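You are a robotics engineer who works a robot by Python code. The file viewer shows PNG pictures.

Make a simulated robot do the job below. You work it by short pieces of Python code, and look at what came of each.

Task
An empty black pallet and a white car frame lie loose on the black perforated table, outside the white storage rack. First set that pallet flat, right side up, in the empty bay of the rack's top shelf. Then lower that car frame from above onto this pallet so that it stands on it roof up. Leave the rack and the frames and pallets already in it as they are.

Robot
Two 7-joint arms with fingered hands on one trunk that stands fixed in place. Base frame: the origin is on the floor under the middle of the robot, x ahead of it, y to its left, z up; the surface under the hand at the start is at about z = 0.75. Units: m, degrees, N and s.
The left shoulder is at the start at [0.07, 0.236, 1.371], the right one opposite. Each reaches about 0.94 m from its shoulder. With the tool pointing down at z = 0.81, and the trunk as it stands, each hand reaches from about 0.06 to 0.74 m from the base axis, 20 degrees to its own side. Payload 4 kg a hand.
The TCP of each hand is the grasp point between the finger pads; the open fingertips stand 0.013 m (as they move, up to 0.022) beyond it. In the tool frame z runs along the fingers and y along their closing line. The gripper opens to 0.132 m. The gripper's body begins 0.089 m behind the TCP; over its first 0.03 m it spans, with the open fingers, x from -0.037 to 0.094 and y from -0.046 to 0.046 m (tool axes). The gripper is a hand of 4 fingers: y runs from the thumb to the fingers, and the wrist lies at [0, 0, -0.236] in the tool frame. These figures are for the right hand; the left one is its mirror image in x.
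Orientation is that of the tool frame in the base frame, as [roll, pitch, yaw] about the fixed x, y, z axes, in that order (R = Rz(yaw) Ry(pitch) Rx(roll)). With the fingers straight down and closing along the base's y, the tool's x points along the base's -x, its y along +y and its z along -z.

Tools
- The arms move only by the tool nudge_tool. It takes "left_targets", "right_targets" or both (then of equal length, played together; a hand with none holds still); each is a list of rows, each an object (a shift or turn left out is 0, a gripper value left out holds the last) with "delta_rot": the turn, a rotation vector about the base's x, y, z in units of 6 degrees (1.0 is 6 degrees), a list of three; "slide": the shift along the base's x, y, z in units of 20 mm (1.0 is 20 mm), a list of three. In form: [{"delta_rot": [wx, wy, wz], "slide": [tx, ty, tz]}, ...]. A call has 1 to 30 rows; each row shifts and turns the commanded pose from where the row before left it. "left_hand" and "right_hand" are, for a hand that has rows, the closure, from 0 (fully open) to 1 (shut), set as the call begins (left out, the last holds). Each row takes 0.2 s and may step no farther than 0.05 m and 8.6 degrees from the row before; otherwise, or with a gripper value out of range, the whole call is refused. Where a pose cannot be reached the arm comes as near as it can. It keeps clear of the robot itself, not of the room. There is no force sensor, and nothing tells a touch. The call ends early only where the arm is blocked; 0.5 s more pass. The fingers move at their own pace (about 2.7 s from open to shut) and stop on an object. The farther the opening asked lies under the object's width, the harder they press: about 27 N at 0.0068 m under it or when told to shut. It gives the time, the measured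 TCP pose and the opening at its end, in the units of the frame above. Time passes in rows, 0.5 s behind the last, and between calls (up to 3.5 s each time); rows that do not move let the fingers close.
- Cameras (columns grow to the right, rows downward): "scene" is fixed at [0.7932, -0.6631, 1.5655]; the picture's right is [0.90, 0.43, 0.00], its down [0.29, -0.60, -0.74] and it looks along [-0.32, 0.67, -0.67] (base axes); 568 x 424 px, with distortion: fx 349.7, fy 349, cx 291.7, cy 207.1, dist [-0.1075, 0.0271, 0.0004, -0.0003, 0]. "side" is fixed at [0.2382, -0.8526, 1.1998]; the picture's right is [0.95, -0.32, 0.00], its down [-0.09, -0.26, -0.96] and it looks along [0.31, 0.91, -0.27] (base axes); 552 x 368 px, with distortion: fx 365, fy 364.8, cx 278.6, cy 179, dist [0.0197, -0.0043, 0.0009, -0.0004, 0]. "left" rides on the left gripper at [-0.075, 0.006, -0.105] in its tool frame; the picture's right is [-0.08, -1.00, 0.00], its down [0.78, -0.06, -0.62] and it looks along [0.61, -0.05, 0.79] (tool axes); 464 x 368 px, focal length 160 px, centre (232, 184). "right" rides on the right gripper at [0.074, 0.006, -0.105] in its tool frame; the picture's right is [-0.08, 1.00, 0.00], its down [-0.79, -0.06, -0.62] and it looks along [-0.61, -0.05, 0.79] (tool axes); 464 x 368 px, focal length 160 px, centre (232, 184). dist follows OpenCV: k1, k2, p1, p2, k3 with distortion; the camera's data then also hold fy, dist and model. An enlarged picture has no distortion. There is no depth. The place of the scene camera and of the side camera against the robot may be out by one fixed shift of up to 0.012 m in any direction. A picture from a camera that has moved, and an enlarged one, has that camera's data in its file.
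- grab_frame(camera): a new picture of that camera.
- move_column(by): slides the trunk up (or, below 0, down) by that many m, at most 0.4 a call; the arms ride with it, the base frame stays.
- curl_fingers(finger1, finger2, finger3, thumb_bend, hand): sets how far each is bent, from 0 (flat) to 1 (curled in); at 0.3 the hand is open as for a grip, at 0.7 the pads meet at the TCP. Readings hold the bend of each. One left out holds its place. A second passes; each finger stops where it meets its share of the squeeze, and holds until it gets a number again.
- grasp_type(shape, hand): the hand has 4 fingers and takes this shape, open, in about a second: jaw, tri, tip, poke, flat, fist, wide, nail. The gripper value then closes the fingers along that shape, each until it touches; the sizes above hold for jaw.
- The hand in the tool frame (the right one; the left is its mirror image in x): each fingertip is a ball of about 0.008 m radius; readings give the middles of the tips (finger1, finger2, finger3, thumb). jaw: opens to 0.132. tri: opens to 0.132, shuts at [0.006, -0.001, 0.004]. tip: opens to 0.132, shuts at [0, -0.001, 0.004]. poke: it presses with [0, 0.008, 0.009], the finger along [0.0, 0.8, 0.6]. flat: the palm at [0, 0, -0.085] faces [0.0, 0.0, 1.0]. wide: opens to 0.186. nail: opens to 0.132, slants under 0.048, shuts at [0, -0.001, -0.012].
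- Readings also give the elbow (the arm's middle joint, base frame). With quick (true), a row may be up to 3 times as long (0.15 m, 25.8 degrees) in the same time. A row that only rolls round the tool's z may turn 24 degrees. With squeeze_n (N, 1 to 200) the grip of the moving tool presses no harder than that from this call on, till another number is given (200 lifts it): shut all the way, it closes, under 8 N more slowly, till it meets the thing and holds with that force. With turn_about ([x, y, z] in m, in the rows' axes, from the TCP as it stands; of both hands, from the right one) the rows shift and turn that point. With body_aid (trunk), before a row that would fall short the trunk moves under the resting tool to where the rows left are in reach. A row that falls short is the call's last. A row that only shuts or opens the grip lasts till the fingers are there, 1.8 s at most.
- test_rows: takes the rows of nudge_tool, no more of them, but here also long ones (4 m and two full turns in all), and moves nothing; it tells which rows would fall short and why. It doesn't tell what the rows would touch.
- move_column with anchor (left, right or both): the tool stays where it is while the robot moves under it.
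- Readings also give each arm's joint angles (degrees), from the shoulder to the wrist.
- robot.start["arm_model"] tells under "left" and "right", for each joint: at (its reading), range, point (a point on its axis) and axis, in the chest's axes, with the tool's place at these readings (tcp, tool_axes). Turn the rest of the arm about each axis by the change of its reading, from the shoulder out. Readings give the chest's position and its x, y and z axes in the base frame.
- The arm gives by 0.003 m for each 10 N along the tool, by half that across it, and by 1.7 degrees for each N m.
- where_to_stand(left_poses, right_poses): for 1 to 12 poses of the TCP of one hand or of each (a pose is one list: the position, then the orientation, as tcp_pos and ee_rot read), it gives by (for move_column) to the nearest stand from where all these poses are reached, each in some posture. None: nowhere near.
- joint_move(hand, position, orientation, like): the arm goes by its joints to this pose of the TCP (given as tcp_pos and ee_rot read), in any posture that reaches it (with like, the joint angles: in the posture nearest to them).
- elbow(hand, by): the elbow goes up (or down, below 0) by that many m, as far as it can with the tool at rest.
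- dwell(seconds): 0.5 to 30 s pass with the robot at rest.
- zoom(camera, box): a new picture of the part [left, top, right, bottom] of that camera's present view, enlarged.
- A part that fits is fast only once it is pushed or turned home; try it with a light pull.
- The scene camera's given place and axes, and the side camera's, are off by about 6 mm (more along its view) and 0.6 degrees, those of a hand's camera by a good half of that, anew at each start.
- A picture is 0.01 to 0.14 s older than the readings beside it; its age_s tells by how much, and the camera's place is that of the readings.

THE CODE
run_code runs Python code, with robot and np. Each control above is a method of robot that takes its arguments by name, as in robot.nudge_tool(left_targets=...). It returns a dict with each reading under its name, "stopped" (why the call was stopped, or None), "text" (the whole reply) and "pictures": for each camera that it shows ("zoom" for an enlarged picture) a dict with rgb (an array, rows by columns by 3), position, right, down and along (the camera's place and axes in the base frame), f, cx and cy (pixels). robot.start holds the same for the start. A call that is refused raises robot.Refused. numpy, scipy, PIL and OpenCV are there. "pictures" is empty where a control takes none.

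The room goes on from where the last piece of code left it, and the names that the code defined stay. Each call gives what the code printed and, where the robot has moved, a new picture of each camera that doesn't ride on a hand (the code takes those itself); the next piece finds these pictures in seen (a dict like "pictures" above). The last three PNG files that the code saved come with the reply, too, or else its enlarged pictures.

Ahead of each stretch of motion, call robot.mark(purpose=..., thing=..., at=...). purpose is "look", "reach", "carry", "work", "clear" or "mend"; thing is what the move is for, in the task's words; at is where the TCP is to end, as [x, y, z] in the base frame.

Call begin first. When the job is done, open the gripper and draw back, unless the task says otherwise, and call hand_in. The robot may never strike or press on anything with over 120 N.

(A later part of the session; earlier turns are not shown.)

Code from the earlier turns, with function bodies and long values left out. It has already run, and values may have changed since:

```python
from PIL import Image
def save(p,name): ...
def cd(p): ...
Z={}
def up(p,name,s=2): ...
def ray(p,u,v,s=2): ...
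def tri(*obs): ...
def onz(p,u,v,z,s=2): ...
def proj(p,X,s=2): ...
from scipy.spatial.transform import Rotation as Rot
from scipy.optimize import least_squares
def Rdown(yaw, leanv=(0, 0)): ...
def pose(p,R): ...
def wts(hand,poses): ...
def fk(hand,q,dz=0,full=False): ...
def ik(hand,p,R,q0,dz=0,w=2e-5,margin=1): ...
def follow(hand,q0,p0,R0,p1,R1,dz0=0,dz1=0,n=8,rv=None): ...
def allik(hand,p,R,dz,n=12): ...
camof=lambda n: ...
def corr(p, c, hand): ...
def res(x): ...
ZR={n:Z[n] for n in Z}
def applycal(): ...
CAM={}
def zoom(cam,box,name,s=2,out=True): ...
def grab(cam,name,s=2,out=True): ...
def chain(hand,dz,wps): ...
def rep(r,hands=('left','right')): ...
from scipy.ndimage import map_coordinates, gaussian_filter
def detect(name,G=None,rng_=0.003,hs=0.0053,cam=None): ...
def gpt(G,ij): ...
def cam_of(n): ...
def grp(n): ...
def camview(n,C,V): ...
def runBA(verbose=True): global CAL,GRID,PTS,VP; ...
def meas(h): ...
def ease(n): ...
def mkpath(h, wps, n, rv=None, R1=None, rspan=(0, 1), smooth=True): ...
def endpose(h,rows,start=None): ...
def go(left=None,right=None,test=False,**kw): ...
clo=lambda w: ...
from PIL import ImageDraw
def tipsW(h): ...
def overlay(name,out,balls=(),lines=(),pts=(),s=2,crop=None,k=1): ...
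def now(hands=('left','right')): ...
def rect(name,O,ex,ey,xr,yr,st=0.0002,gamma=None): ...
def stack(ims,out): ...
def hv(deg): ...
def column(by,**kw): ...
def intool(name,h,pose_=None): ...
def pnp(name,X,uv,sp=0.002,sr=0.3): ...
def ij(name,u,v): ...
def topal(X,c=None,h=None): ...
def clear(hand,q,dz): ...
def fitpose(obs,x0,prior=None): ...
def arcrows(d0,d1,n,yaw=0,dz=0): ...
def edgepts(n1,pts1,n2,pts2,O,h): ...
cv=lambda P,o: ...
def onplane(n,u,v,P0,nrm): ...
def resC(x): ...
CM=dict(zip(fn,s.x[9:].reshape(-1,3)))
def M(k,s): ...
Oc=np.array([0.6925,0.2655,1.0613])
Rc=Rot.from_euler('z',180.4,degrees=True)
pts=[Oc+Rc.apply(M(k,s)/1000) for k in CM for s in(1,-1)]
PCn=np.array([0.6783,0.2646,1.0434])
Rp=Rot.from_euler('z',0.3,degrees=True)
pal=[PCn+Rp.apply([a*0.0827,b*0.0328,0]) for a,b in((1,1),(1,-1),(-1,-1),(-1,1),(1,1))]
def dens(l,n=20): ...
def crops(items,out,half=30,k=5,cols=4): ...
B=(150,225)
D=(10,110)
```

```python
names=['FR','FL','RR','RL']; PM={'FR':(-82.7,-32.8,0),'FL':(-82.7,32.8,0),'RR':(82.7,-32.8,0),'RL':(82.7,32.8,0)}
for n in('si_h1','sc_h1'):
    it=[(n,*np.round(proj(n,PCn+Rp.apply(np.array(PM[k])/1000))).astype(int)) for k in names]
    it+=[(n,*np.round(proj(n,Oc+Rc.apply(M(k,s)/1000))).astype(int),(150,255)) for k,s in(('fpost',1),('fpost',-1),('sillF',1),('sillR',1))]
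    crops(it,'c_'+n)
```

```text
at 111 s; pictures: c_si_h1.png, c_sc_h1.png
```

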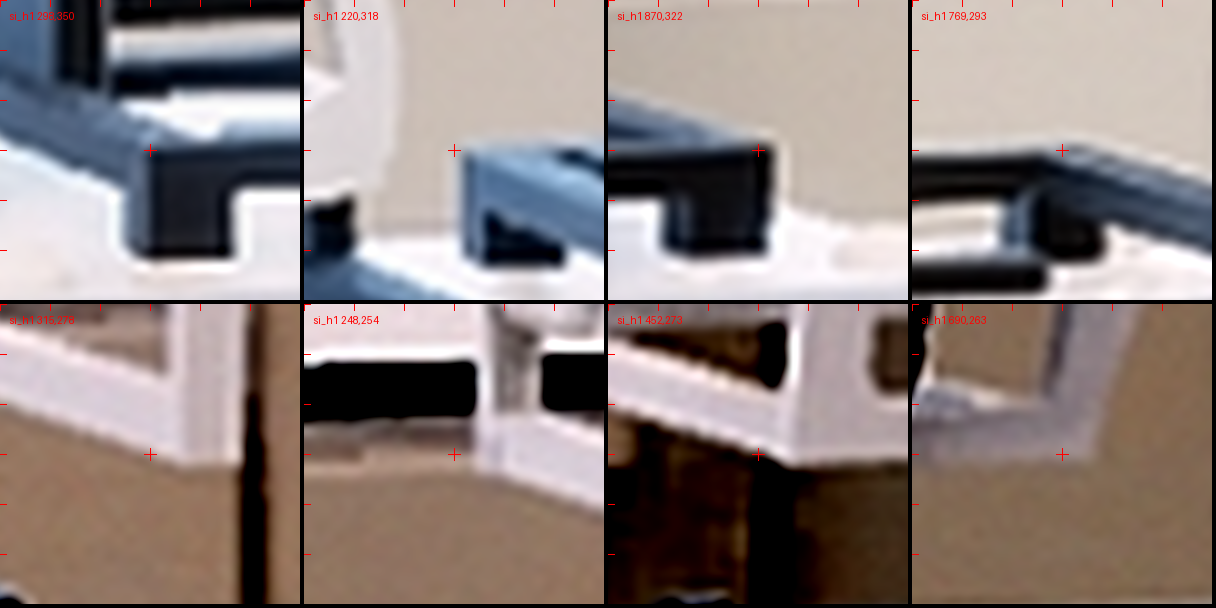

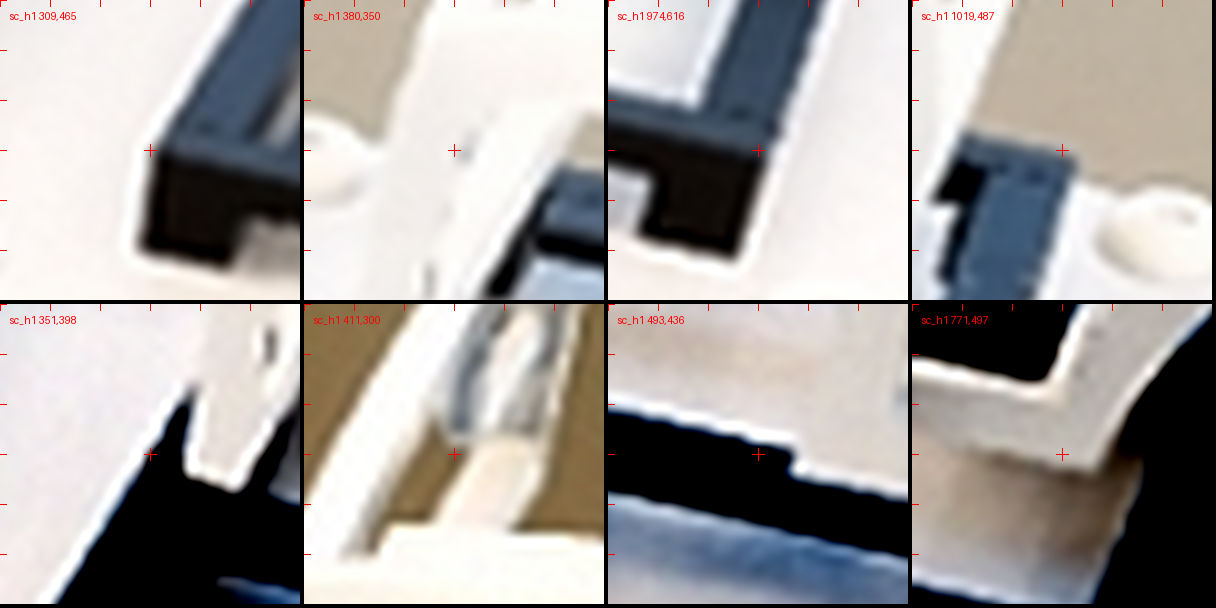

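```python
def joint(palobs,symobs,carobs,verbose=True,w={'left':1.0,'side':0.7,'scene':0.7}):
    cams=['left','side','scene']; ns=len(symobs)
    views=set([o[1] for o in palobs]+[o[1] for o in carobs]+[o[0] for o in symobs])
    def f(x,det=False):
        V={n:corr(Z[n],x[6+6*cams.index(CAM[n]):12+6*cams.index(CAM[n])],True) for n in views}
        Rr=Rp*Rot.from_euler('z',180,degrees=True)*Rot.from_euler('xyz',x[3:6],degrees=True); O=PCn+Rp.apply(x[:3]/1000)
        res=[];lab=[]
        for m,n,u,v in palobs: res.append((proj(V[n],PCn+Rp.apply(np.array(m)/1000))-[u,v])*w[CAM[n]]); lab.append(('pal',n,m))
        for i,(n,a,b,z,m0) in enumerate(symobs):
            uu,vv=x[24+2*i:26+2*i]
            res.append(proj(V[n],PCn+Rp.apply(np.array([uu,vv,z])/1000))-a); res.append(proj(V[n],PCn+Rp.apply(np.array([uu,-vv,z])/1000))-b); lab+=[('sym',n,(round(uu,1),round(vv,1)))]*2
        for m,n,u,v in carobs: res.append((proj(V[n],O+Rr.apply(np.array(m)/1000))-[u,v])*w[CAM[n]]); lab.append(('car',n,np.round(m,0)))
        if det:
            for l,r in zip(lab,res): print(l,r.round(1))
        pri=np.concatenate([np.r_[x[6+6*i:9+6*i]/0.002,x[9+6*i:12+6*i]/(0.3 if i==0 else 0.1)] for i in range(3)])
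        return np.r_[np.concatenate(res),pri]
    x0=np.r_[14,0,18,0,0,0,np.zeros(18),np.concatenate([o[4] for o in symobs]) if ns else []]
    s=least_squares(f,x0,x_scale='jac',loss='soft_l1',f_scale=2)
    if verbose: f(s.x,True)
    C=np.linalg.inv(s.jac.T@s.jac); print('car origin u,v,h',s.x[:3].round(2),'roll,pitch,yaw',s.x[3:6].round(2),'sd',np.sqrt(np.diag(C))[:6].round(2))
    print('cam',[(np.r_[s.x[6+6*i:9+6*i]*1000,s.x[9+6*i:12+6*i]]).round(2) for i in range(3)])
    return s.x
palobs=[(PM['RL'],'L21_r',175.5,296.5),(PM['RR'],'L21_r',717.5,391),
 (PM['FR'],'si_h1',296,350.5),(PM['FL'],'si_h1',222,319),(PM['RR'],'si_h1',873,321),(PM['RL'],'si_h1',770,292),
 (PM['FR'],'sc_h1',310,466),(PM['RR'],'sc_h1',975,617),(PM['RL'],'sc_h1',1021.5,489)]
sym=[('L21_m',(301,217.5),(567.5,253.5),0,(35,15)),('L21_m',(284.5,388.5),(533.5,420.5),0,(15,15)),('L21_m',(261.5,641.5),(477.5,665.5),0,(-25,15)),('L21_f',(439.5,85.5),(487.5,90.5),0,(-33,2))]
carobs=[(M('fbot',-1),'L21_f',107.5,484.5),(M('fbot',1),'L21_f',692.5,535.5),(M('bump',-1),'L21_r',167.5,396.5),(M('bump',1),'L21_r',705.5,478.5),(M('step',-1),'L21_r',163.5,527.5),(M('step',1),'L21_r',700.5,607.5),
(M('deckR',-1),'L21_r',161.5,587.5),(M('deckR',1),'L21_r',688.5,660.5),(M('deckF',-1),'L21_r',162.5,639.5),(M('deckF',1),'L21_r',672.5,709.5),(M('roofR',-1),'L21_m',169.5,460.5),(M('roofR',1),'L21_m',705.5,520.5),
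(M('fpost',1),'si_h1',322,280),(M('fpost',-1),'si_h1',252.5,257),(M('sillF',1),'si_h1',459,275),(M('sillR',1),'si_h1',696,264),
(M('fpost',1),'sc_h1',358,402),(M('fbot',1),'sc_h1',368,405.5),(M('sillF',1),'sc_h1',499,440),(M('sillR',1),'sc_h1',778,500.5)]
X1=joint(palobs,sym,carobs)
```

```text
('pal', 'L21_r', (82.7, 32.8, 0)) [ 0.4 -0.3]
('pal', 'L21_r', (82.7, -32.8, 0)) [0.  0.2]
('pal', 'si_h1', (-82.7, -32.8, 0)) [ 1.9 -0.2]
('pal', 'si_h1', (-82.7, 32.8, 0)) [-0.5 -0.3]
('pal', 'si_h1', (82.7, -32.8, 0)) [-0.8  0.3]
('pal', 'si_h1', (82.7, 32.8, 0)) [0.2 0.3]
('pal', 'sc_h1', (-82.7, -32.8, 0)) [0.2 0. ]
('pal', 'sc_h1', (82.7, -32.8, 0)) [ 0.  -0.1]
('pal', 'sc_h1', (82.7, 32.8, 0)) [-0.8 -0.3]
('sym', 'L21_m', (np.float64(30.7), np.float64(14.2))) [ 0.1 -0. ]
('sym', 'L21_m', (np.float64(30.7), np.float64(14.2))) [0.1 0.1]
('sym', 'L21_m', (np.float64(10.9), np.float64(14.4))) [-1.1  0.3]
('sym', 'L21_m', (np.float64(10.9), np.float64(14.4))) [-1.  -0.7]
('sym', 'L21_m', (np.float64(-25.4), np.float64(14.2))) [-0.6  0.2]
('sym', 'L21_m', (np.float64(-25.4), np.float64(14.2))) [-0.5 -0.3]
('sym', 'L21_f', (np.float64(-32.2), np.float64(2.2))) [1.  0.1]
('sym', 'L21_f', (np.float64(-32.2), np.float64(2.2))) [0.9 0.2]
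('car', 'L21_f', array([ 88., -29.,  -0.])) [0.1 0.8]
('car', 'L21_f', array([88., 29., -0.])) [ 0.4 -0.2]
('car', 'L21_r', array([-60., -27.,  11.])) [ 1.9 -3.5]
('car', 'L21_r', array([-60.,  27.,  11.])) [-1.4 -0.8]
('car', 'L21_r', array([-51., -25.,  28.])) [-0.2 -0. ]
('car', 'L21_r', array([-51.,  25.,  28.])) [-0.5 -1.1]
('car', 'L21_r', array([-47., -25.,  30.])) [ 0.5 -1.5]
('car', 'L21_r', array([-47.,  25.,  30.])) [-0.1  0.4]
('car', 'L21_r', array([-42., -24.,  31.])) [3.2 0.8]
('car', 'L21_r', array([-42.,  24.,  31.])) [-1.6  0.5]
('car', 'L21_m', array([-20., -18.,  43.])) [-0.   0.6]
('car', 'L21_m', array([-20.,  18.,  43.])) [-0.7  1.9]
('car', 'si_h1', array([90., 28.,  0.])) [-0.4  0.1]
('car', 'si_h1', array([ 90., -28.,   0.])) [ 0.5 -0.2]
('car', 'si_h1', array([53., 31.,  0.])) [-0.1  0.2]
('car', 'si_h1', array([-15.,  31.,   0.])) [-0.3 -0.1]
('car', 'sc_h1', array([90., 28.,  0.])) [0.2 0. ]
('car', 'sc_h1', array([88., 29., -0.])) [-1.2  0.4]
('car', 'sc_h1', array([53., 31.,  0.])) [1.2 0.2]
('car', 'sc_h1', array([-15.,  31.,   0.])) [ 0.3 -0.3]
car origin u,v,h [15.65  1.41 17.26] roll,pitch,yaw [0.16 0.08 0.4 ] sd [0.09 0.09 0.21 0.22 0.13 0.06]
cam [array([ 0.84, -1.58,  0.23, -0.18,  0.08, -0.23]), array([ 0.11, -0.24,  1.21, -0.  , -0.02,  0.03]), array([ 0.3 , -0.24,  0.65, -0.  , -0.01, -0.04])]
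at 111 s; pictures: none, as the robot has not moved
```

```python
robot.mark(purpose='carry',thing='car frame',at=[0.683,0.261,1.061])
def S(dx,dy,dz,yaw=0): return {'slide':[dx/20,dy/20,dz/20],'delta_rot':[0,0,yaw/6]}
go(left=[S(-0.7,-0.7,-3,-0.2),S(-0.6,-0.65,-3.5,-0.2),S(0,0,-3.5),S(0,0,-2.2)])
zoom('left',[170,0,330,127],'L22_r',out=False)
zoom('left',[185,105,295,192],'L22_m')
zoom('left',[190,180,266,240],'L22_f')
zoom('side',[255,100,347,162],'si_h2')
zoom('scene',[335,95,430,166],'sc_h2',out=False)
```

```text
t 111.8 stopped None
left [0.6821, 0.2622, 1.0663] [180.0, -0.1, -177.1] w 0.0585 q [112.7, 18.0, -134.8, 58.4, -68.6, 37.4, -138.0] 
   tips [[-0.0234, 0.0374, 0.0059], [-0.0004, 0.039, 0.0054], [0.0224, 0.0352, 0.0052], [0.0002, -0.0384, 0.0041]] [0.52, 0.51, 0.53, 0.53]
chest [0.0053, 0.001, 1.319]
  cmd [0.6829 0.2605 1.0668] err mm [-0.8  1.7 -0.5] deg [-0.    0.1   0.09]
at 112 s; pictures: scene, side, L22_m.png, L22_f.png, si_h2.png
```

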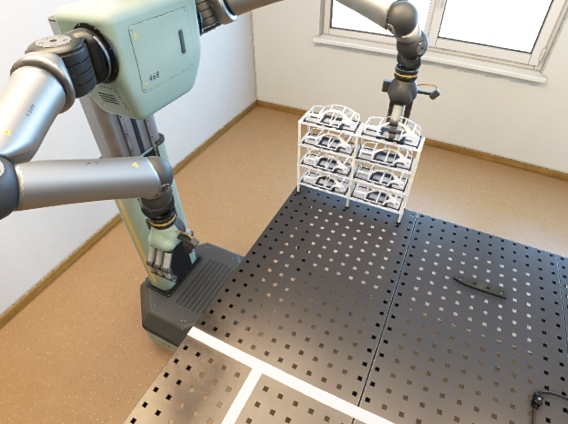

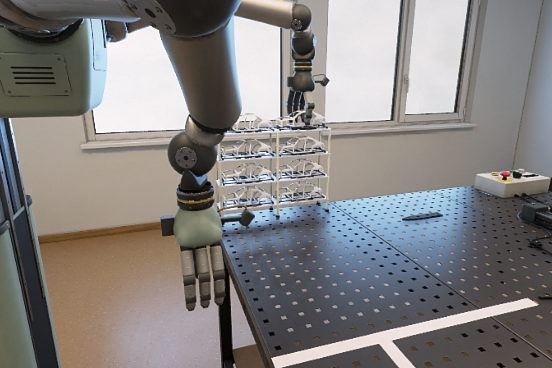

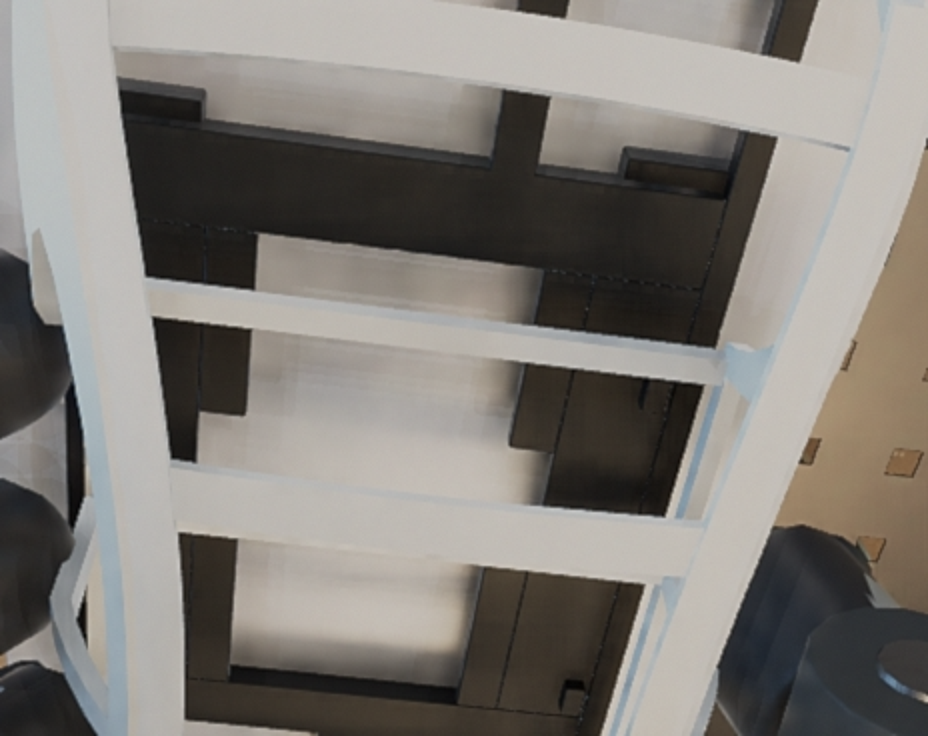

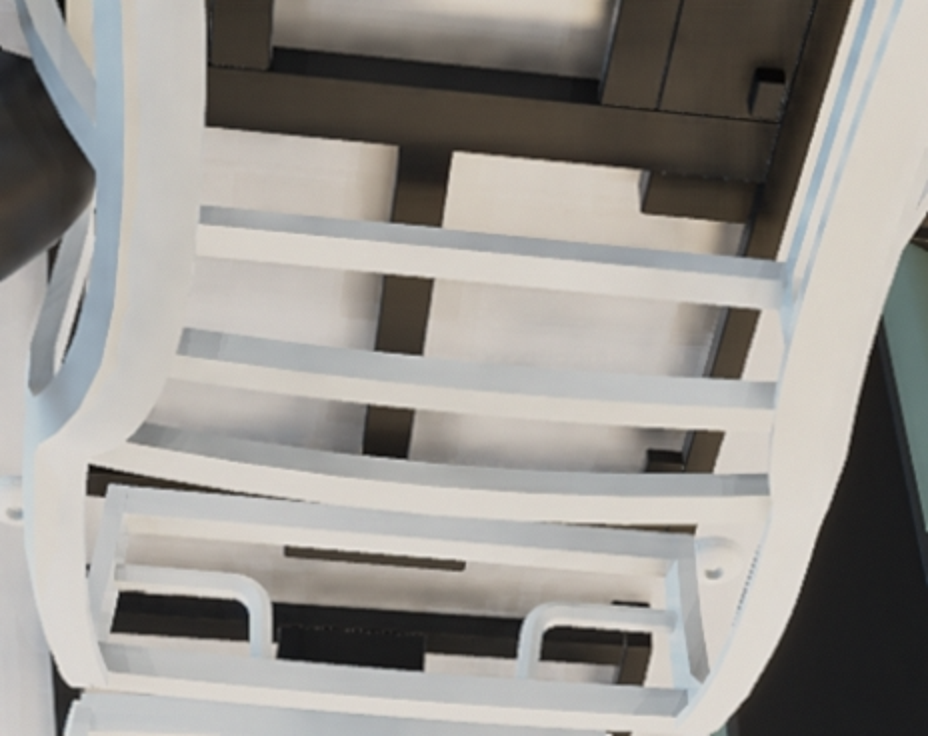

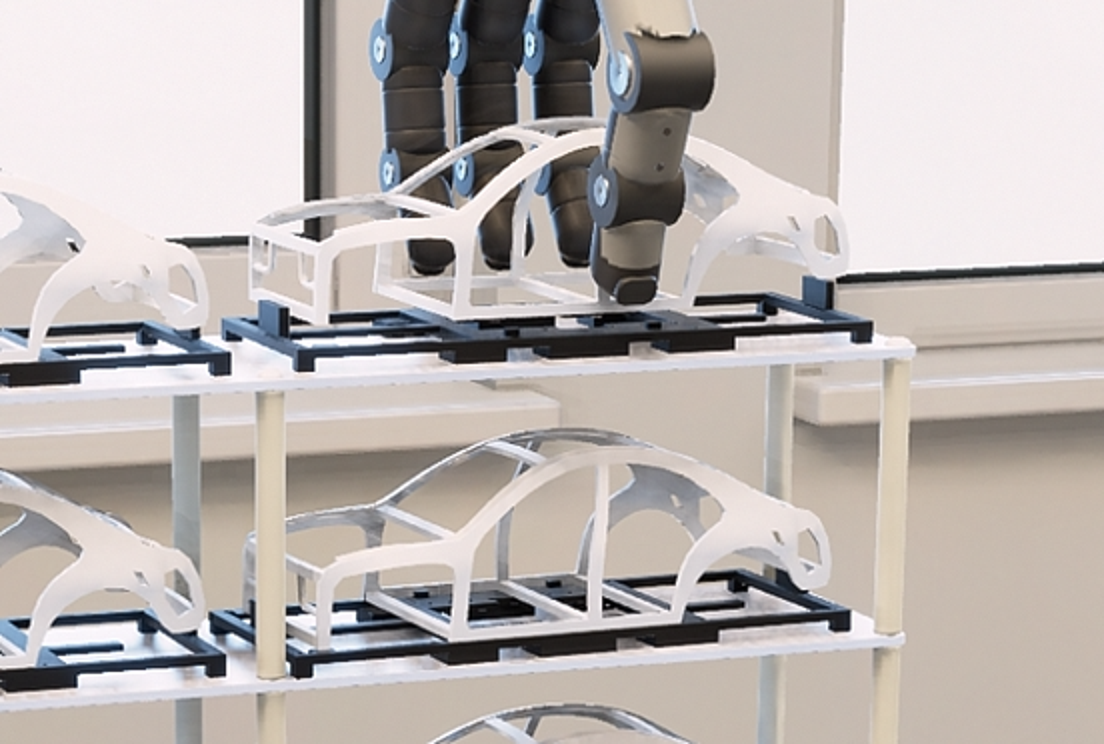

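```python
up(ZR['L22_r'],'L22_r.png',2)
crops([('L22_m',258,233,D),('L22_m',544,268,D),('L22_m',246,415,D),('L22_m',513,446,D),('L22_m',230,681,D),('L22_m',458,704,D),('L22_f',400,146,D),('L22_f',453,151,D)]+
 [(n,*np.round(proj(n,Oc+[0,-0.0015,-0.0125]+Rc.apply(M(k,s)/1000))).astype(int),(120,255)) for n in('si_h2','sc_h2') for k,s in(('fpost',1),('fpost',-1),('sillF',1),('sillR',1))],'c2')
```

```text
at 112 s; pictures: L22_r.png, c2.png
```

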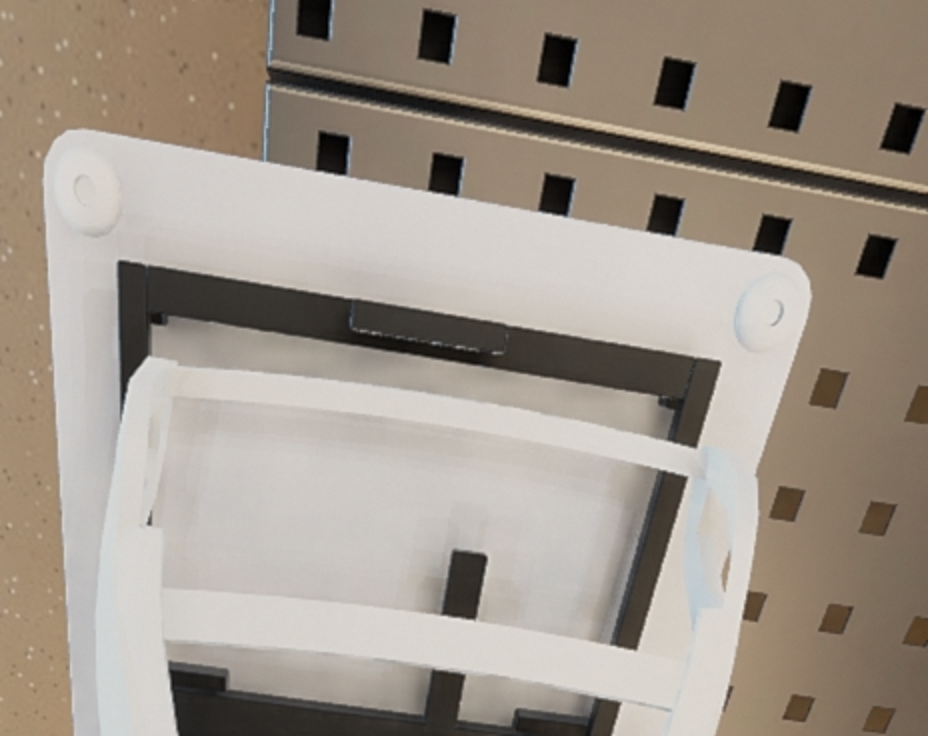

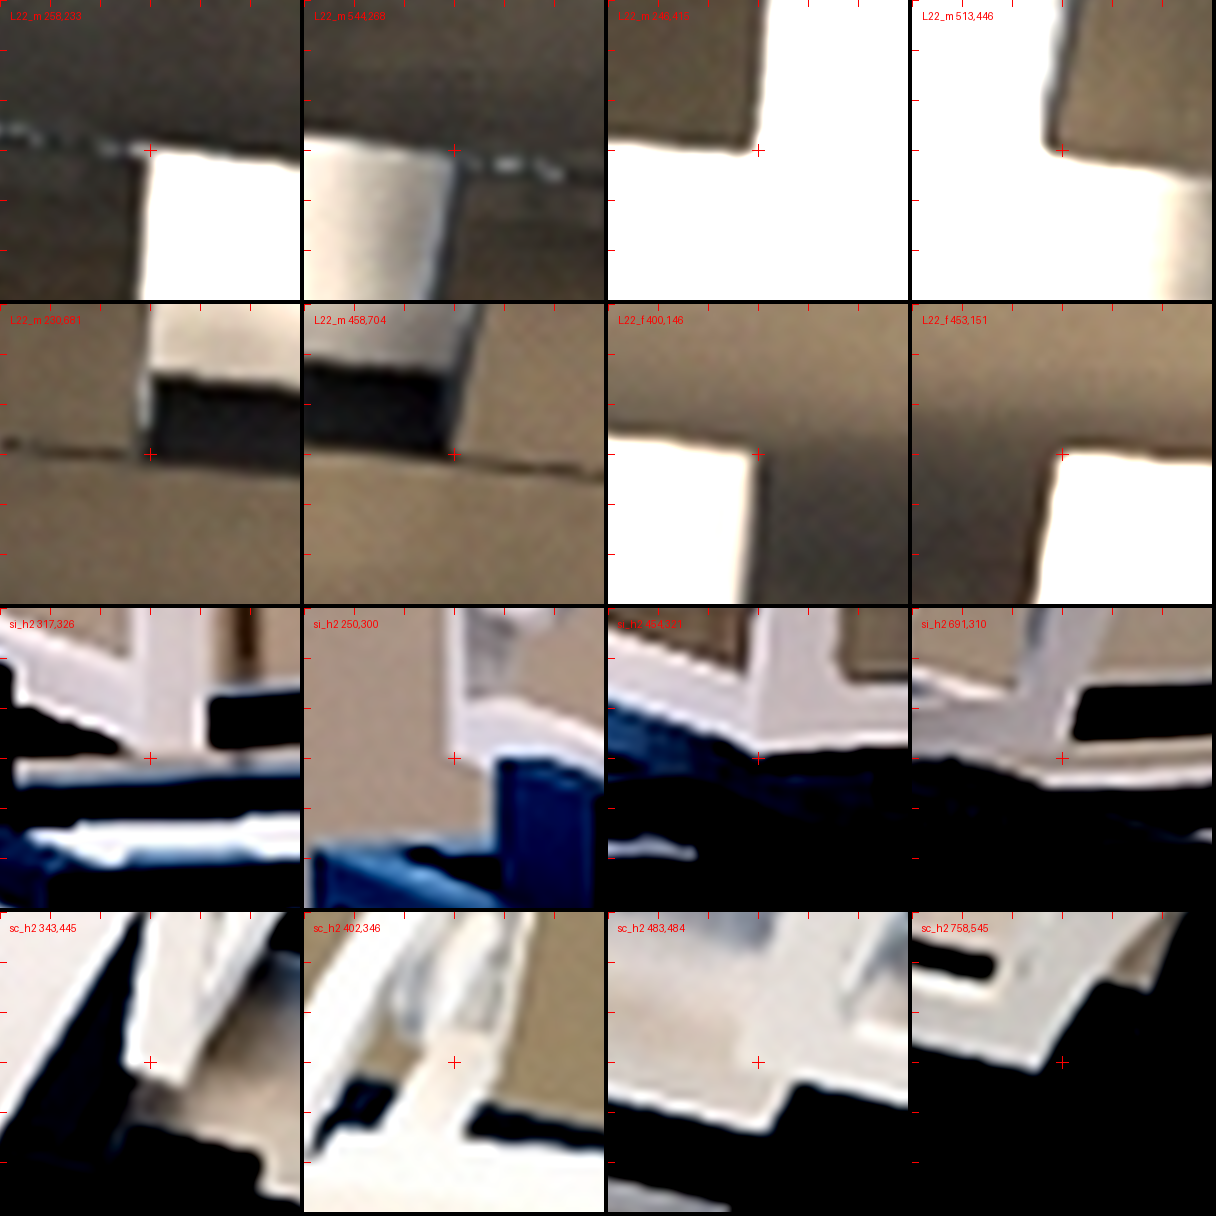

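```python
def ren(o,mp): return [(a[0],mp.get(a[1],a[1]),*a[2:]) for a in o]
mp={'L21_r':'L22_r','L21_m':'L22_m','L21_f':'L22_f','si_h1':'si_h2','sc_h1':'sc_h2'}
palS=[o for o in palobs if CAM[o[1]]!='left']; carL=[o for o in carobs if CAM[o[1]]=='left']
pal2=ren(palS,mp)+[(PM['RL'],'L22_r',118,260.5),(PM['RR'],'L22_r',720.5,361),
 ((30.7,14.2,0),'L22_m',257,232.5),((30.7,-14.2,0),'L22_m',546,269.5),((10.9,14.4,0),'L22_m',245,415),((10.9,-14.4,0),'L22_m',512,446.5),((-25.4,14.2,0),'L22_m',227.5,681.5),((-25.4,-14.2,0),'L22_m',457.5,704),((-32.2,2.2,0),'L22_f',400,145),((-32.2,-2.2,0),'L22_f',452,150)]
car2=ren(carL,mp)+[(M('fpost',1),'si_h2',316,324.5),(M('fpost',-1),'si_h2',249,300.5),(M('sillF',1),'si_h2',453.5,320),(M('sillR',1),'si_h2',691,309),
(M('fpost',1),'sc_h2',338,446),(M('fbot',1),'sc_h2',349,449.5),(M('sillF',1),'sc_h2',479,484.5),(M('sillR',1),'sc_h2',753,547)]
X2=joint(pal2,[],car2)
```

```text
('pal', 'si_h2', (-82.7, -32.8, 0)) [ 1.7 -0.4]
('pal', 'si_h2', (-82.7, 32.8, 0)) [-0.6 -0.5]
('pal', 'si_h2', (82.7, -32.8, 0)) [-1.1  0.2]
('pal', 'si_h2', (82.7, 32.8, 0)) [0.  0.2]
('pal', 'sc_h2', (-82.7, -32.8, 0)) [0.3 0.1]
('pal', 'sc_h2', (82.7, -32.8, 0)) [ 0. -0.]
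('pal', 'sc_h2', (82.7, 32.8, 0)) [-0.9 -0.2]
('pal', 'L22_r', (82.7, 32.8, 0)) [ 0.2 -0.2]
('pal', 'L22_r', (82.7, -32.8, 0)) [0.2 0.3]
('pal', 'L22_m', (30.7, 14.2, 0)) [-0.   0.2]
('pal', 'L22_m', (30.7, -14.2, 0)) [ 0.1 -0.4]
('pal', 'L22_m', (10.9, 14.4, 0)) [-2.   0.5]
('pal', 'L22_m', (10.9, -14.4, 0)) [-0.2 -0. ]
('pal', 'L22_m', (-25.4, 14.2, 0)) [-0.2 -0.1]
('pal', 'L22_m', (-25.4, -14.2, 0)) [-0.2  0.2]
('pal', 'L22_f', (-32.2, 2.2, 0)) [ 1.8 -0.2]
('pal', 'L22_f', (-32.2, -2.2, 0)) [ 0.1 -0.3]
('car', 'L22_f', array([ 88., -29.,  -0.])) [0.1 0.8]
('car', 'L22_f', array([88., 29., -0.])) [ 0.4 -0.1]
('car', 'L22_r', array([-60., -27.,  11.])) [ 1.9 -3.4]
('car', 'L22_r', array([-60.,  27.,  11.])) [-1.4 -0.8]
('car', 'L22_r', array([-51., -25.,  28.])) [-0.2 -0.1]
('car', 'L22_r', array([-51.,  25.,  28.])) [-0.5 -1.1]
('car', 'L22_r', array([-47., -25.,  30.])) [ 0.5 -1.5]
('car', 'L22_r', array([-47.,  25.,  30.])) [-0.2  0.4]
('car', 'L22_r', array([-42., -24.,  31.])) [3.2 0.8]
('car', 'L22_r', array([-42.,  24.,  31.])) [-1.6  0.5]
('car', 'L22_m', array([-20., -18.,  43.])) [-0.   0.5]
('car', 'L22_m', array([-20.,  18.,  43.])) [-0.7  1.9]
('car', 'si_h2', array([90., 28.,  0.])) [-0.2  0.6]
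('car', 'si_h2', array([ 90., -28.,   0.])) [ 0.2 -0.2]
('car', 'si_h2', array([53., 31.,  0.])) [0.  0.4]
('car', 'si_h2', array([-15.,  31.,   0.])) [ 0.2 -0.3]
('car', 'sc_h2', array([90., 28.,  0.])) [ 0.5 -0.1]
('car', 'sc_h2', array([88., 29., -0.])) [-1.7  0.2]
('car', 'sc_h2', array([53., 31.,  0.])) [0.4 0.3]
('car', 'sc_h2', array([-15.,  31.,   0.])) [ 1.  -0.4]
car origin u,v,h [13.31 -2.29  5.77] roll,pitch,yaw [ 0.22  0.07 -0.05] sd [0.07 0.06 0.12 0.2  0.1  0.05]
cam [array([ 1.02, -1.49,  1.33, -0.08,  0.16, -0.1 ]), array([ 0.28, -0.07,  1.03,  0.  , -0.03,  0.02]), array([ 0.21, -0.22,  0.32, -0.  , -0.01, -0.04])]
at 112 s; pictures: none, as the robot has not moved
```

```python
def shots(k):
    zoom('left',[170,0,330,127],f'L{k}_r',out=False); zoom('left',[185,105,295,192],f'L{k}_m',out=False); zoom('left',[190,180,266,240],f'L{k}_f',out=False)
    zoom('side',[255,100,347,162],f'si_{k}',out=False); zoom('scene',[335,95,430,166],f'sc_{k}',out=False)
import cv2
def track(n0,n1,u,v,half=14,rng=60):
    a=cv2.resize(np.asarray(Z[n0]['rgb']).astype(np.float32).mean(2),None,fx=2,fy=2,interpolation=cv2.INTER_CUBIC)
    b=cv2.resize(np.asarray(Z[n1]['rgb']).astype(np.float32).mean(2),None,fx=2,fy=2,interpolation=cv2.INTER_CUBIC)
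    ui,vi=int(round(u)),int(round(v)); t=a[vi-half:vi+half+1,ui-half:ui+half+1]
    x0,y0=max(ui-half-rng,0),max(vi-half-rng,0); w=b[y0:vi+half+rng+1,x0:ui+half+rng+1]
    m=cv2.matchTemplate(w,t,cv2.TM_CCOEFF_NORMED); j,i=np.unravel_index(m.argmax(),m.shape)
    def sp(a,b,c): return 0.5*(a-c)/(a-2*b+c) if a-2*b+c else 0
    di=sp(*m[j,i-1:i+2]) if 0<i<m.shape[1]-1 else 0; dj=sp(*m[j-1:j+2,i]) if 0<j<m.shape[0]-1 else 0
    return x0+i+di+half+u-ui,y0+j+dj+half+v-vi,m.max()
go(left=[S(0.4,1.0,-1.0),S(0.4,1.0,-1.0)])
shots(23)
mp={'L22_r':'L23_r','L22_m':'L23_m','L22_f':'L23_f','si_h2':'si_23','sc_h2':'sc_23'}
def retrack(obs,mp,rng=35,thr=0.85):
    o=[]
    for m,n,u,v in obs:
        a,b,c=track(n,mp[n],u,v,rng=rng); print(n,np.round(m),round(a-u,1),round(b-v,1),round(float(c),2))
        if c>thr: o.append((m,mp[n],a,b))
    return o
pal3=retrack(pal2,mp); car3=retrack(car2,mp,rng=20)
X3=joint(pal3,[],car3,verbose=False)
up(ZR['L23_m'],'L23_m.png',2); up(ZR['si_23'],'si_23.png',2)
```

```text
t 112.5 stopped None
left [0.6836, 0.2637, 1.0648] [180.0, -0.1, -177.1] w 0.0585 q [112.4, 17.9, -135.0, 57.9, -68.4, 37.5, -138.4] 
   tips [[-0.0234, 0.0374, 0.0059], [-0.0004, 0.039, 0.0054], [0.0224, 0.0352, 0.0052], [0.0002, -0.0384, 0.0041]] [0.52, 0.51, 0.53, 0.53]
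chest [0.0054, 0.001, 1.319]
  cmd [0.6837 0.2625 1.0648] err mm [-0.1  1.2 -0. ] deg [-0.    0.1   0.09]
si_h2 [-83. -33.   0.] -0.1 0.0 1.0
si_h2 [-83.  33.   0.] -0.0 0.1 1.0
si_h2 [ 83. -33.   0.] -0.0 0.1 1.0
si_h2 [83. 33.  0.] 0.0 -0.0 1.0
sc_h2 [-83. -33.   0.] 0.0 0.0 1.0
sc_h2 [ 83. -33.   0.] -0.0 -0.1 1.0
sc_h2 [83. 33.  0.] -0.0 -0.0 1.0
L22_r [83. 33.  0.] 19.8 21.9 1.0
L22_r [ 83. -33.   0.] 21.5 20.8 0.99
L22_m [31. 14.  0.] 22.1 26.2 1.0
L22_m [ 31. -14.   0.] 23.5 25.2 0.91
L22_m [11. 14.  0.] 20.4 24.6 0.99
L22_m [ 11. -14.   0.] 20.9 24.5 0.99
L22_m [-25.  14.   0.] 17.2 22.1 0.96
L22_m [-25. -14.   0.] 18.6 17 0.72
L22_f [-32.   2.   0.] 26.6 31.6 0.99
L22_f [-32.  -2.   0.] 25.2 31.5 0.99
L22_f [ 88. -29.  -0.] 0.1 0.2 0.94
L22_f [88. 29. -0.] -20.0 -0.3 0.57
L22_r [-60. -27.  11.] 0.0 0.4 0.98
L22_r [-60.  27.  11.] 1.2 3.1 0.88
L22_r [-51. -25.  28.] 1.4 -0.3 0.52
L22_r [-51.  25.  28.] -0.1 0.1 0.98
L22_r [-47. -25.  30.] -0.7 20.0 0.75
L22_r [-47.  25.  30.] -0.1 -0.2 0.92
L22_r [-42. -24.  31.] -0.3 0.9 0.82
L22_r [-42.  24.  31.] 0.1 -0.1 0.97
L22_m [-20. -18.  43.] 0.2 -0.1 1.0
L22_m [-20.  18.  43.] 0.0 0.1 0.99
si_h2 [90. 28.  0.] -11.7 0.6 0.87
si_h2 [ 90. -28.   0.] 0.4 0.2 0.88
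si_h2 [53. 31.  0.] 2.1 7.4 0.93
si_h2 [-15.  31.   0.] 3.8 0.0 0.91
sc_h2 [90. 28.  0.] 7.2 3.3 0.86
sc_h2 [88. 29. -0.] 7.1 2.3 0.88
sc_h2 [53. 31.  0.] -0.2 0.4 0.94
sc_h2 [-15.  31.   0.] 6.1 3.8 0.99
car origin u,v,h [14.72  0.01  3.75] roll,pitch,yaw [ 0.31 -0.05 -0.15] sd [0.09 0.08 0.14 0.24 0.12 0.06]
cam [array([-0.51, -0.72,  2.39, -0.12,  0.15, -0.18]), array([ 0.58, -0.07,  3.09, -0.  , -0.03, -0.02]), array([ 0.38, -0.18,  0.6 , -0.01, -0.01, -0.05])]
at 113 s; pictures: scene, side, L23_m.png, si_23.png
```

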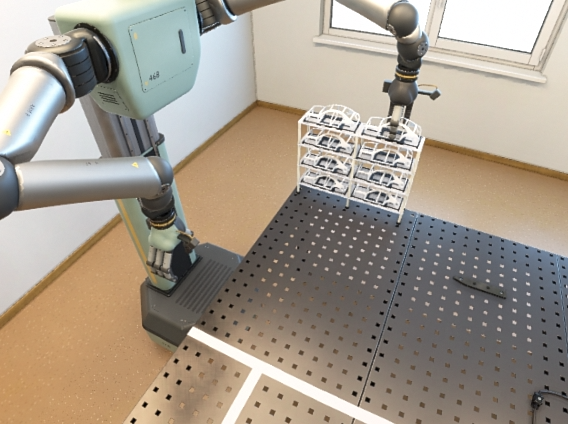

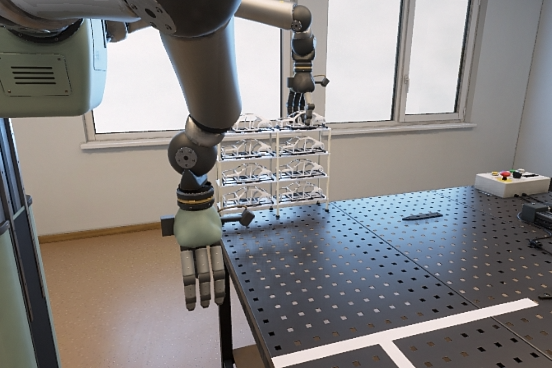

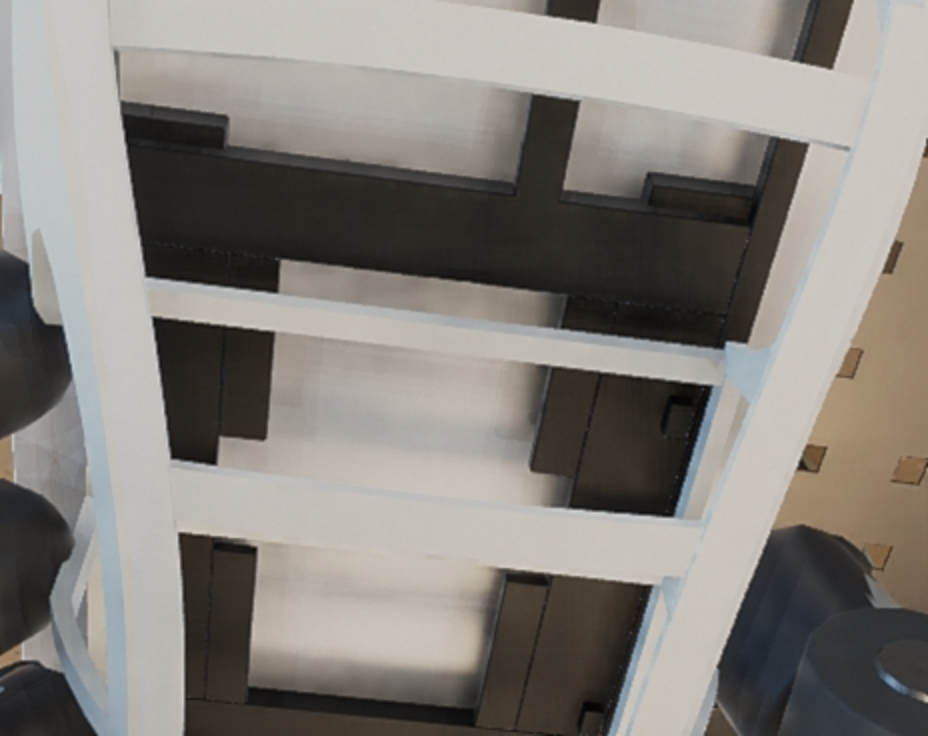

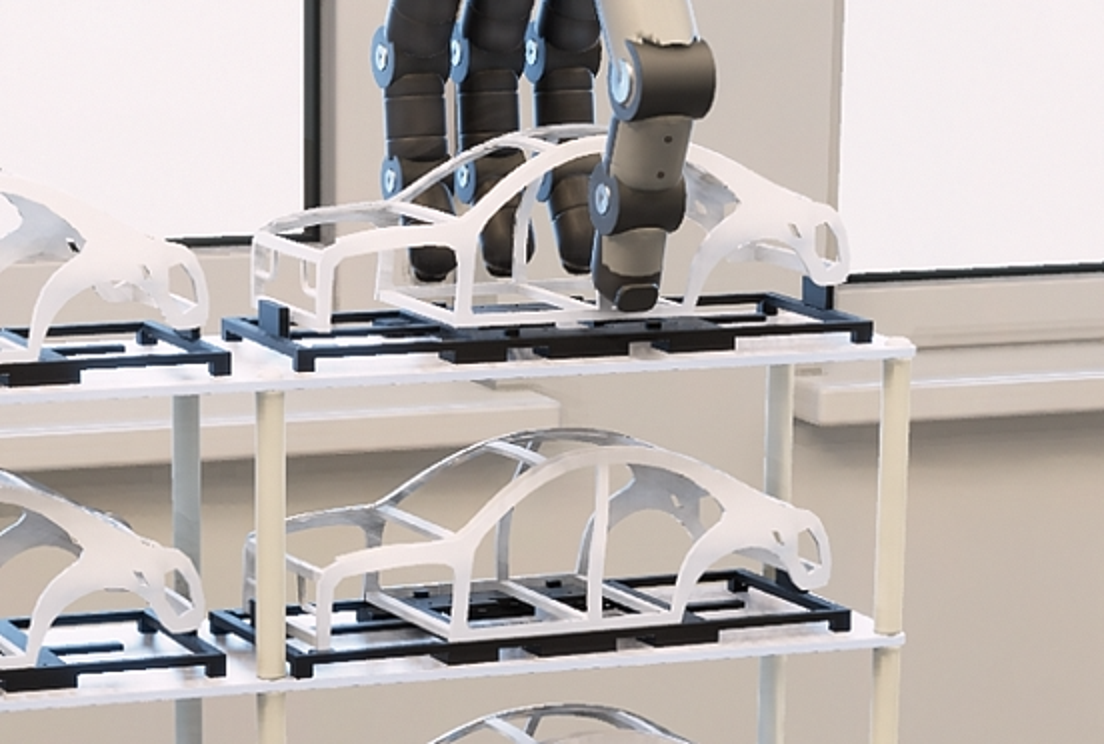

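```python
mpL={'L21_r':'L23_r','L21_m':'L23_m','L21_f':'L23_f'}
X3=joint(pal3,[],ren(carL,mpL)+[(M('sillF',1),'si_23',455.6,327.4),(M('sillR',1),'sc_23',759.1,550.8)],verbose=False)
go(left=[S(-0.1,0,-1.0),S(-0.1,0,-1.0)])
shots(24)
mp={'L23_r':'L24_r','L23_m':'L24_m','L23_f':'L24_f','si_23':'si_24','sc_23':'sc_24'}
pal4=retrack(pal3,mp,rng=25); car4=retrack(ren(carL,mpL)+[(M('sillF',1),'si_23',455.6,327.4),(M('sillR',1),'sc_23',759.1,550.8)],mp,rng=12)
X4=joint(pal4,[],car4,verbose=False)
up(ZR['L24_m'],'L24_m.png',2); up(ZR['si_24'],'si_24.png',2); up(ZR['sc_24'],'sc_24.png',2)
```

```text
car origin u,v,h [14.8   0.11  3.72] roll,pitch,yaw [ 0.06  0.18 -0.09] sd [0.07 0.06 0.12 0.23 0.12 0.06]
cam [array([-0.33, -0.49,  2.49, -0.03,  0.09, -0.24]), array([ 0.27, -0.22,  1.05, -0.  , -0.03,  0.03]), array([ 0.31, -0.28,  0.6 ,  0.  , -0.01, -0.03])]
t 113.1 stopped None
left [0.6826, 0.2645, 1.0637] [180.0, -0.1, -177.1] w 0.0585 q [112.4, 18.2, -134.9, 58.3, -68.3, 37.3, -138.3] 
   tips [[-0.0234, 0.0374, 0.0059], [-0.0004, 0.039, 0.0054], [0.0224, 0.0352, 0.0052], [0.0002, -0.0384, 0.0041]] [0.52, 0.51, 0.53, 0.53]
chest [0.0052, 0.0011, 1.319]
  cmd [0.6835 0.2625 1.0628] err mm [-0.9  2.   0.9] deg [-0.    0.1   0.09]
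si_23 [-83. -33.   0.] 0.1 0.0 1.0
si_23 [-83.  33.   0.] -0.0 -0.0 1.0
si_23 [ 83. -33.   0.] -0.0 -0.1 1.0
si_23 [83. 33.  0.] -0.0 -0.0 1.0
sc_23 [-83. -33.   0.] 0.0 -0.0 1.0
sc_23 [ 83. -33.   0.] 0.0 0.1 1.0
sc_23 [83. 33.  0.] -0.0 0.0 1.0
L23_r [83. 33.  0.] 4.8 -10.7 0.99
L23_r [ 83. -33.   0.] 13.0 -9.1 0.99
L23_m [31. 14.  0.] 7.5 -3.6 0.99
L23_m [ 31. -14.   0.] 9.0 -2.9 0.92
L23_m [11. 14.  0.] 6.6 -1.1 0.99
L23_m [ 11. -14.   0.] 9.0 -1.2 0.99
L23_m [-25.  14.   0.] 5.2 1.1 0.96
L23_f [-32.   2.   0.] 7.1 2.1 0.98
L23_f [-32.  -2.   0.] 9.6 2.1 0.99
L23_f [ 88. -29.  -0.] -0.1 0.1 1.0
L23_f [88. 29. -0.] 0.0 0.0 0.98
L23_r [-60. -27.  11.] -0.5 0.0 0.93
L23_r [-60.  27.  11.] 0.0 -0.6 0.9
L23_r [-51. -25.  28.] 1.7 0.0 0.91
L23_r [-51.  25.  28.] 1.3 0.2 0.89
L23_r [-47. -25.  30.] 1.4 -0.4 0.91
L23_r [-47.  25.  30.] 0.2 0.2 0.95
L23_r [-42. -24.  31.] 1.0 1.1 0.96
L23_r [-42.  24.  31.] -0.1 0.0 0.99
L23_m [-20. -18.  43.] -0.1 0.1 1.0
L23_m [-20.  18.  43.] 3.3 0.9 0.81
si_23 [53. 31.  0.] -0.5 4.6 0.95
sc_23 [-15.  31.   0.] -4.1 1.9 0.99
car origin u,v,h [13.91  0.76  2.59] roll,pitch,yaw [ 0.14  0.23 -0.09] sd [0.07 0.06 0.13 0.23 0.12 0.06]
cam [array([-0.22, -2.21,  0.69, -0.03, -0.03, -0.22]), array([-0.17, -0.24,  0.79, -0.  , -0.02,  0.03]), array([ 0.31, -0.3 ,  0.62,  0.  , -0.01, -0.03])]
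at 113 s; pictures: scene, side, L24_m.png, si_24.png, sc_24.png
```

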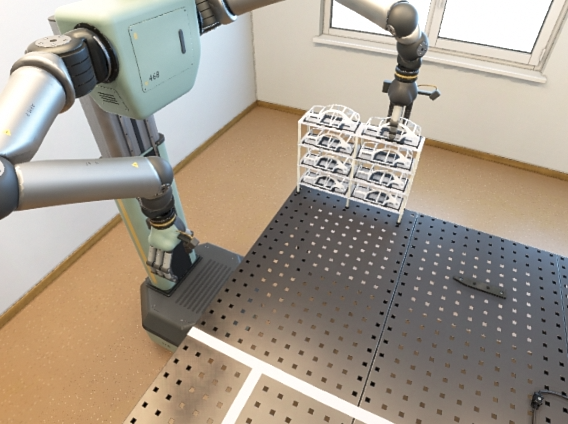

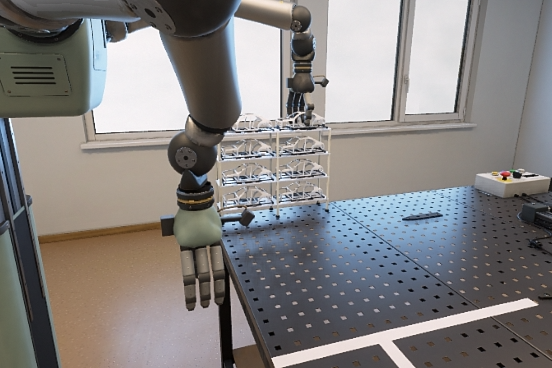

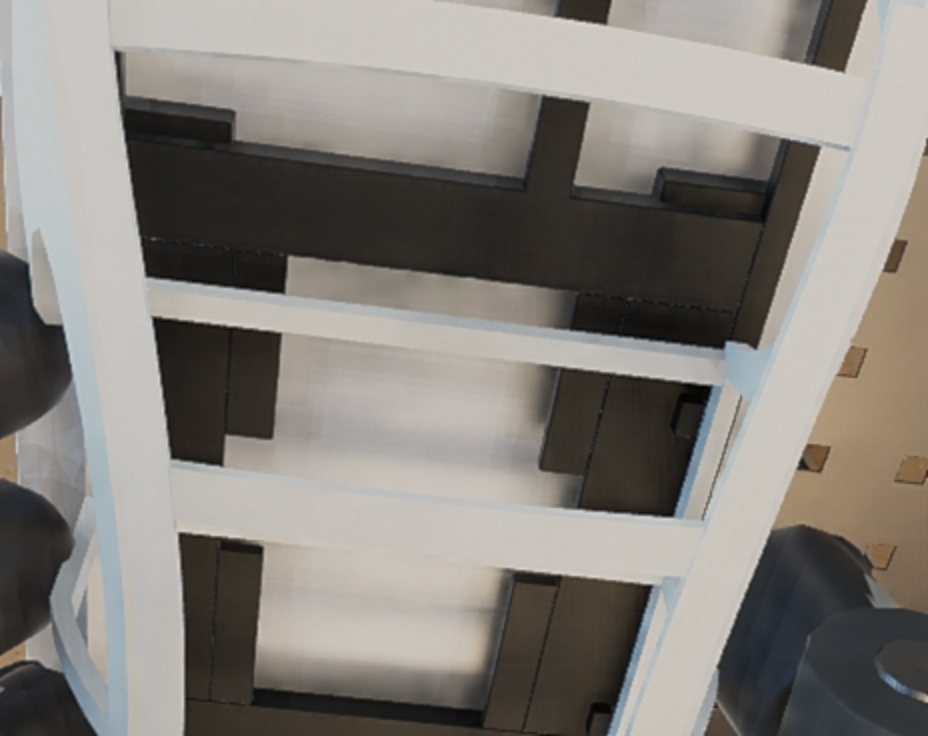

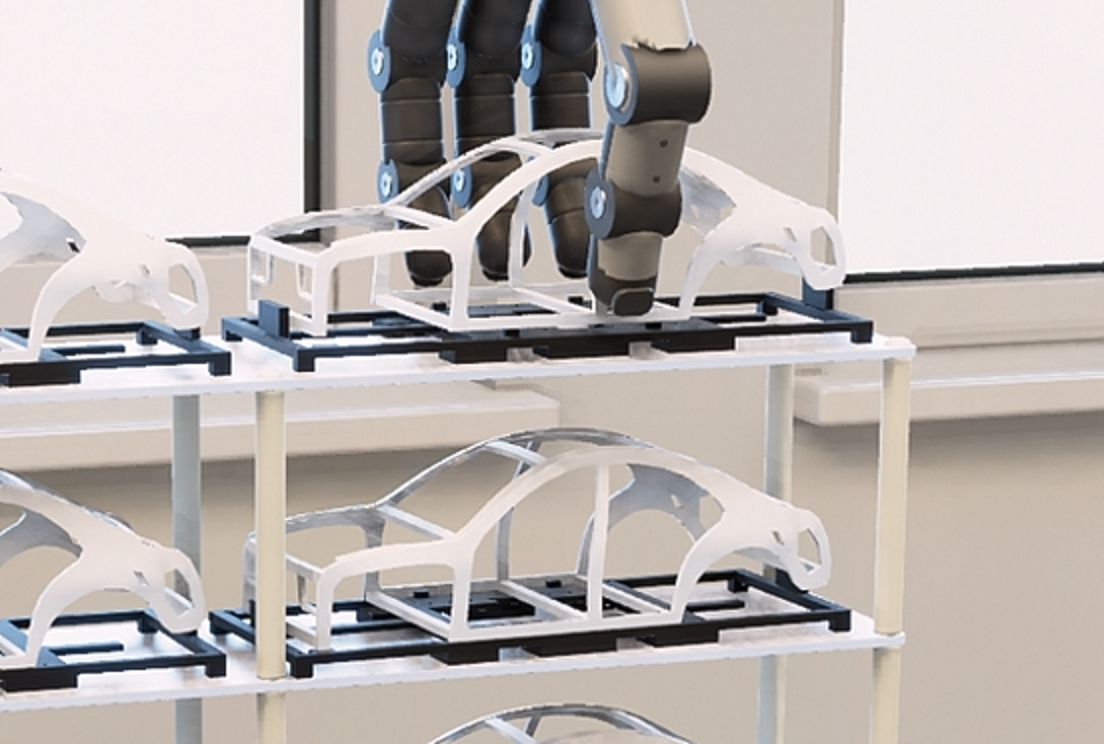

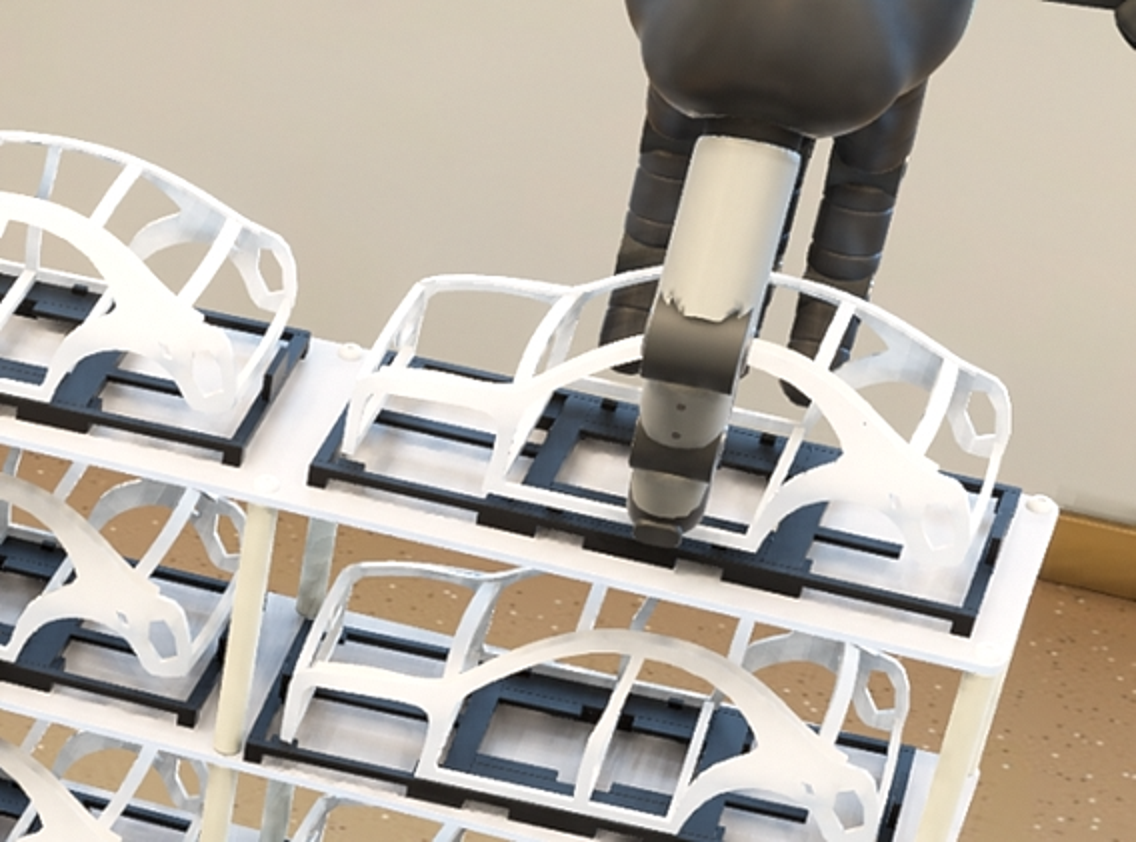

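```python
zoom('left',[245,138,285,170],'L24_p1'); zoom('left',[235,172,275,204],'L24_p2')
def pinlines(u0,u1,v0,v1,z=2.3): return dens([PCn+Rp.apply(np.array(p)/1000) for p in((u0,v0,z),(u1,v0,z),(u1,v1,z),(u0,v1,z),(u0,v0,z))],3)
def carpose(x): return PCn+Rp.apply(x[:3]/1000),Rp*Rot.from_euler('z',180,degrees=True)*Rot.from_euler('xyz',x[3:6],degrees=True)
ims=[]
for n in('L24_p1','L24_p2'):
    Z[n+'c']=corr(Z[n],X4[6:12],True); O,R=carpose(X4)
    overlay(n+'c','t',lines=[pinlines(18,22,-28.7,-26),pinlines(-23,-19,-28.7,-26),dens([O+R.apply(np.array(p)/1000) for p in((-13,29.4,0),(50,29.4,0))])])
    a=np.asarray(Image.open('t.png')).astype(float); ims.append(Image.fromarray((255*(a/255)**0.6).astype(np.uint8)))
W=Image.new('RGB',(ims[0].width*2,ims[0].height)); W.paste(ims[0],(0,0)); W.paste(ims[1],(ims[0].width,0)); W.save('pins.png')
```

```text
at 113 s; pictures: L24_p2.png, t.png, pins.png
```

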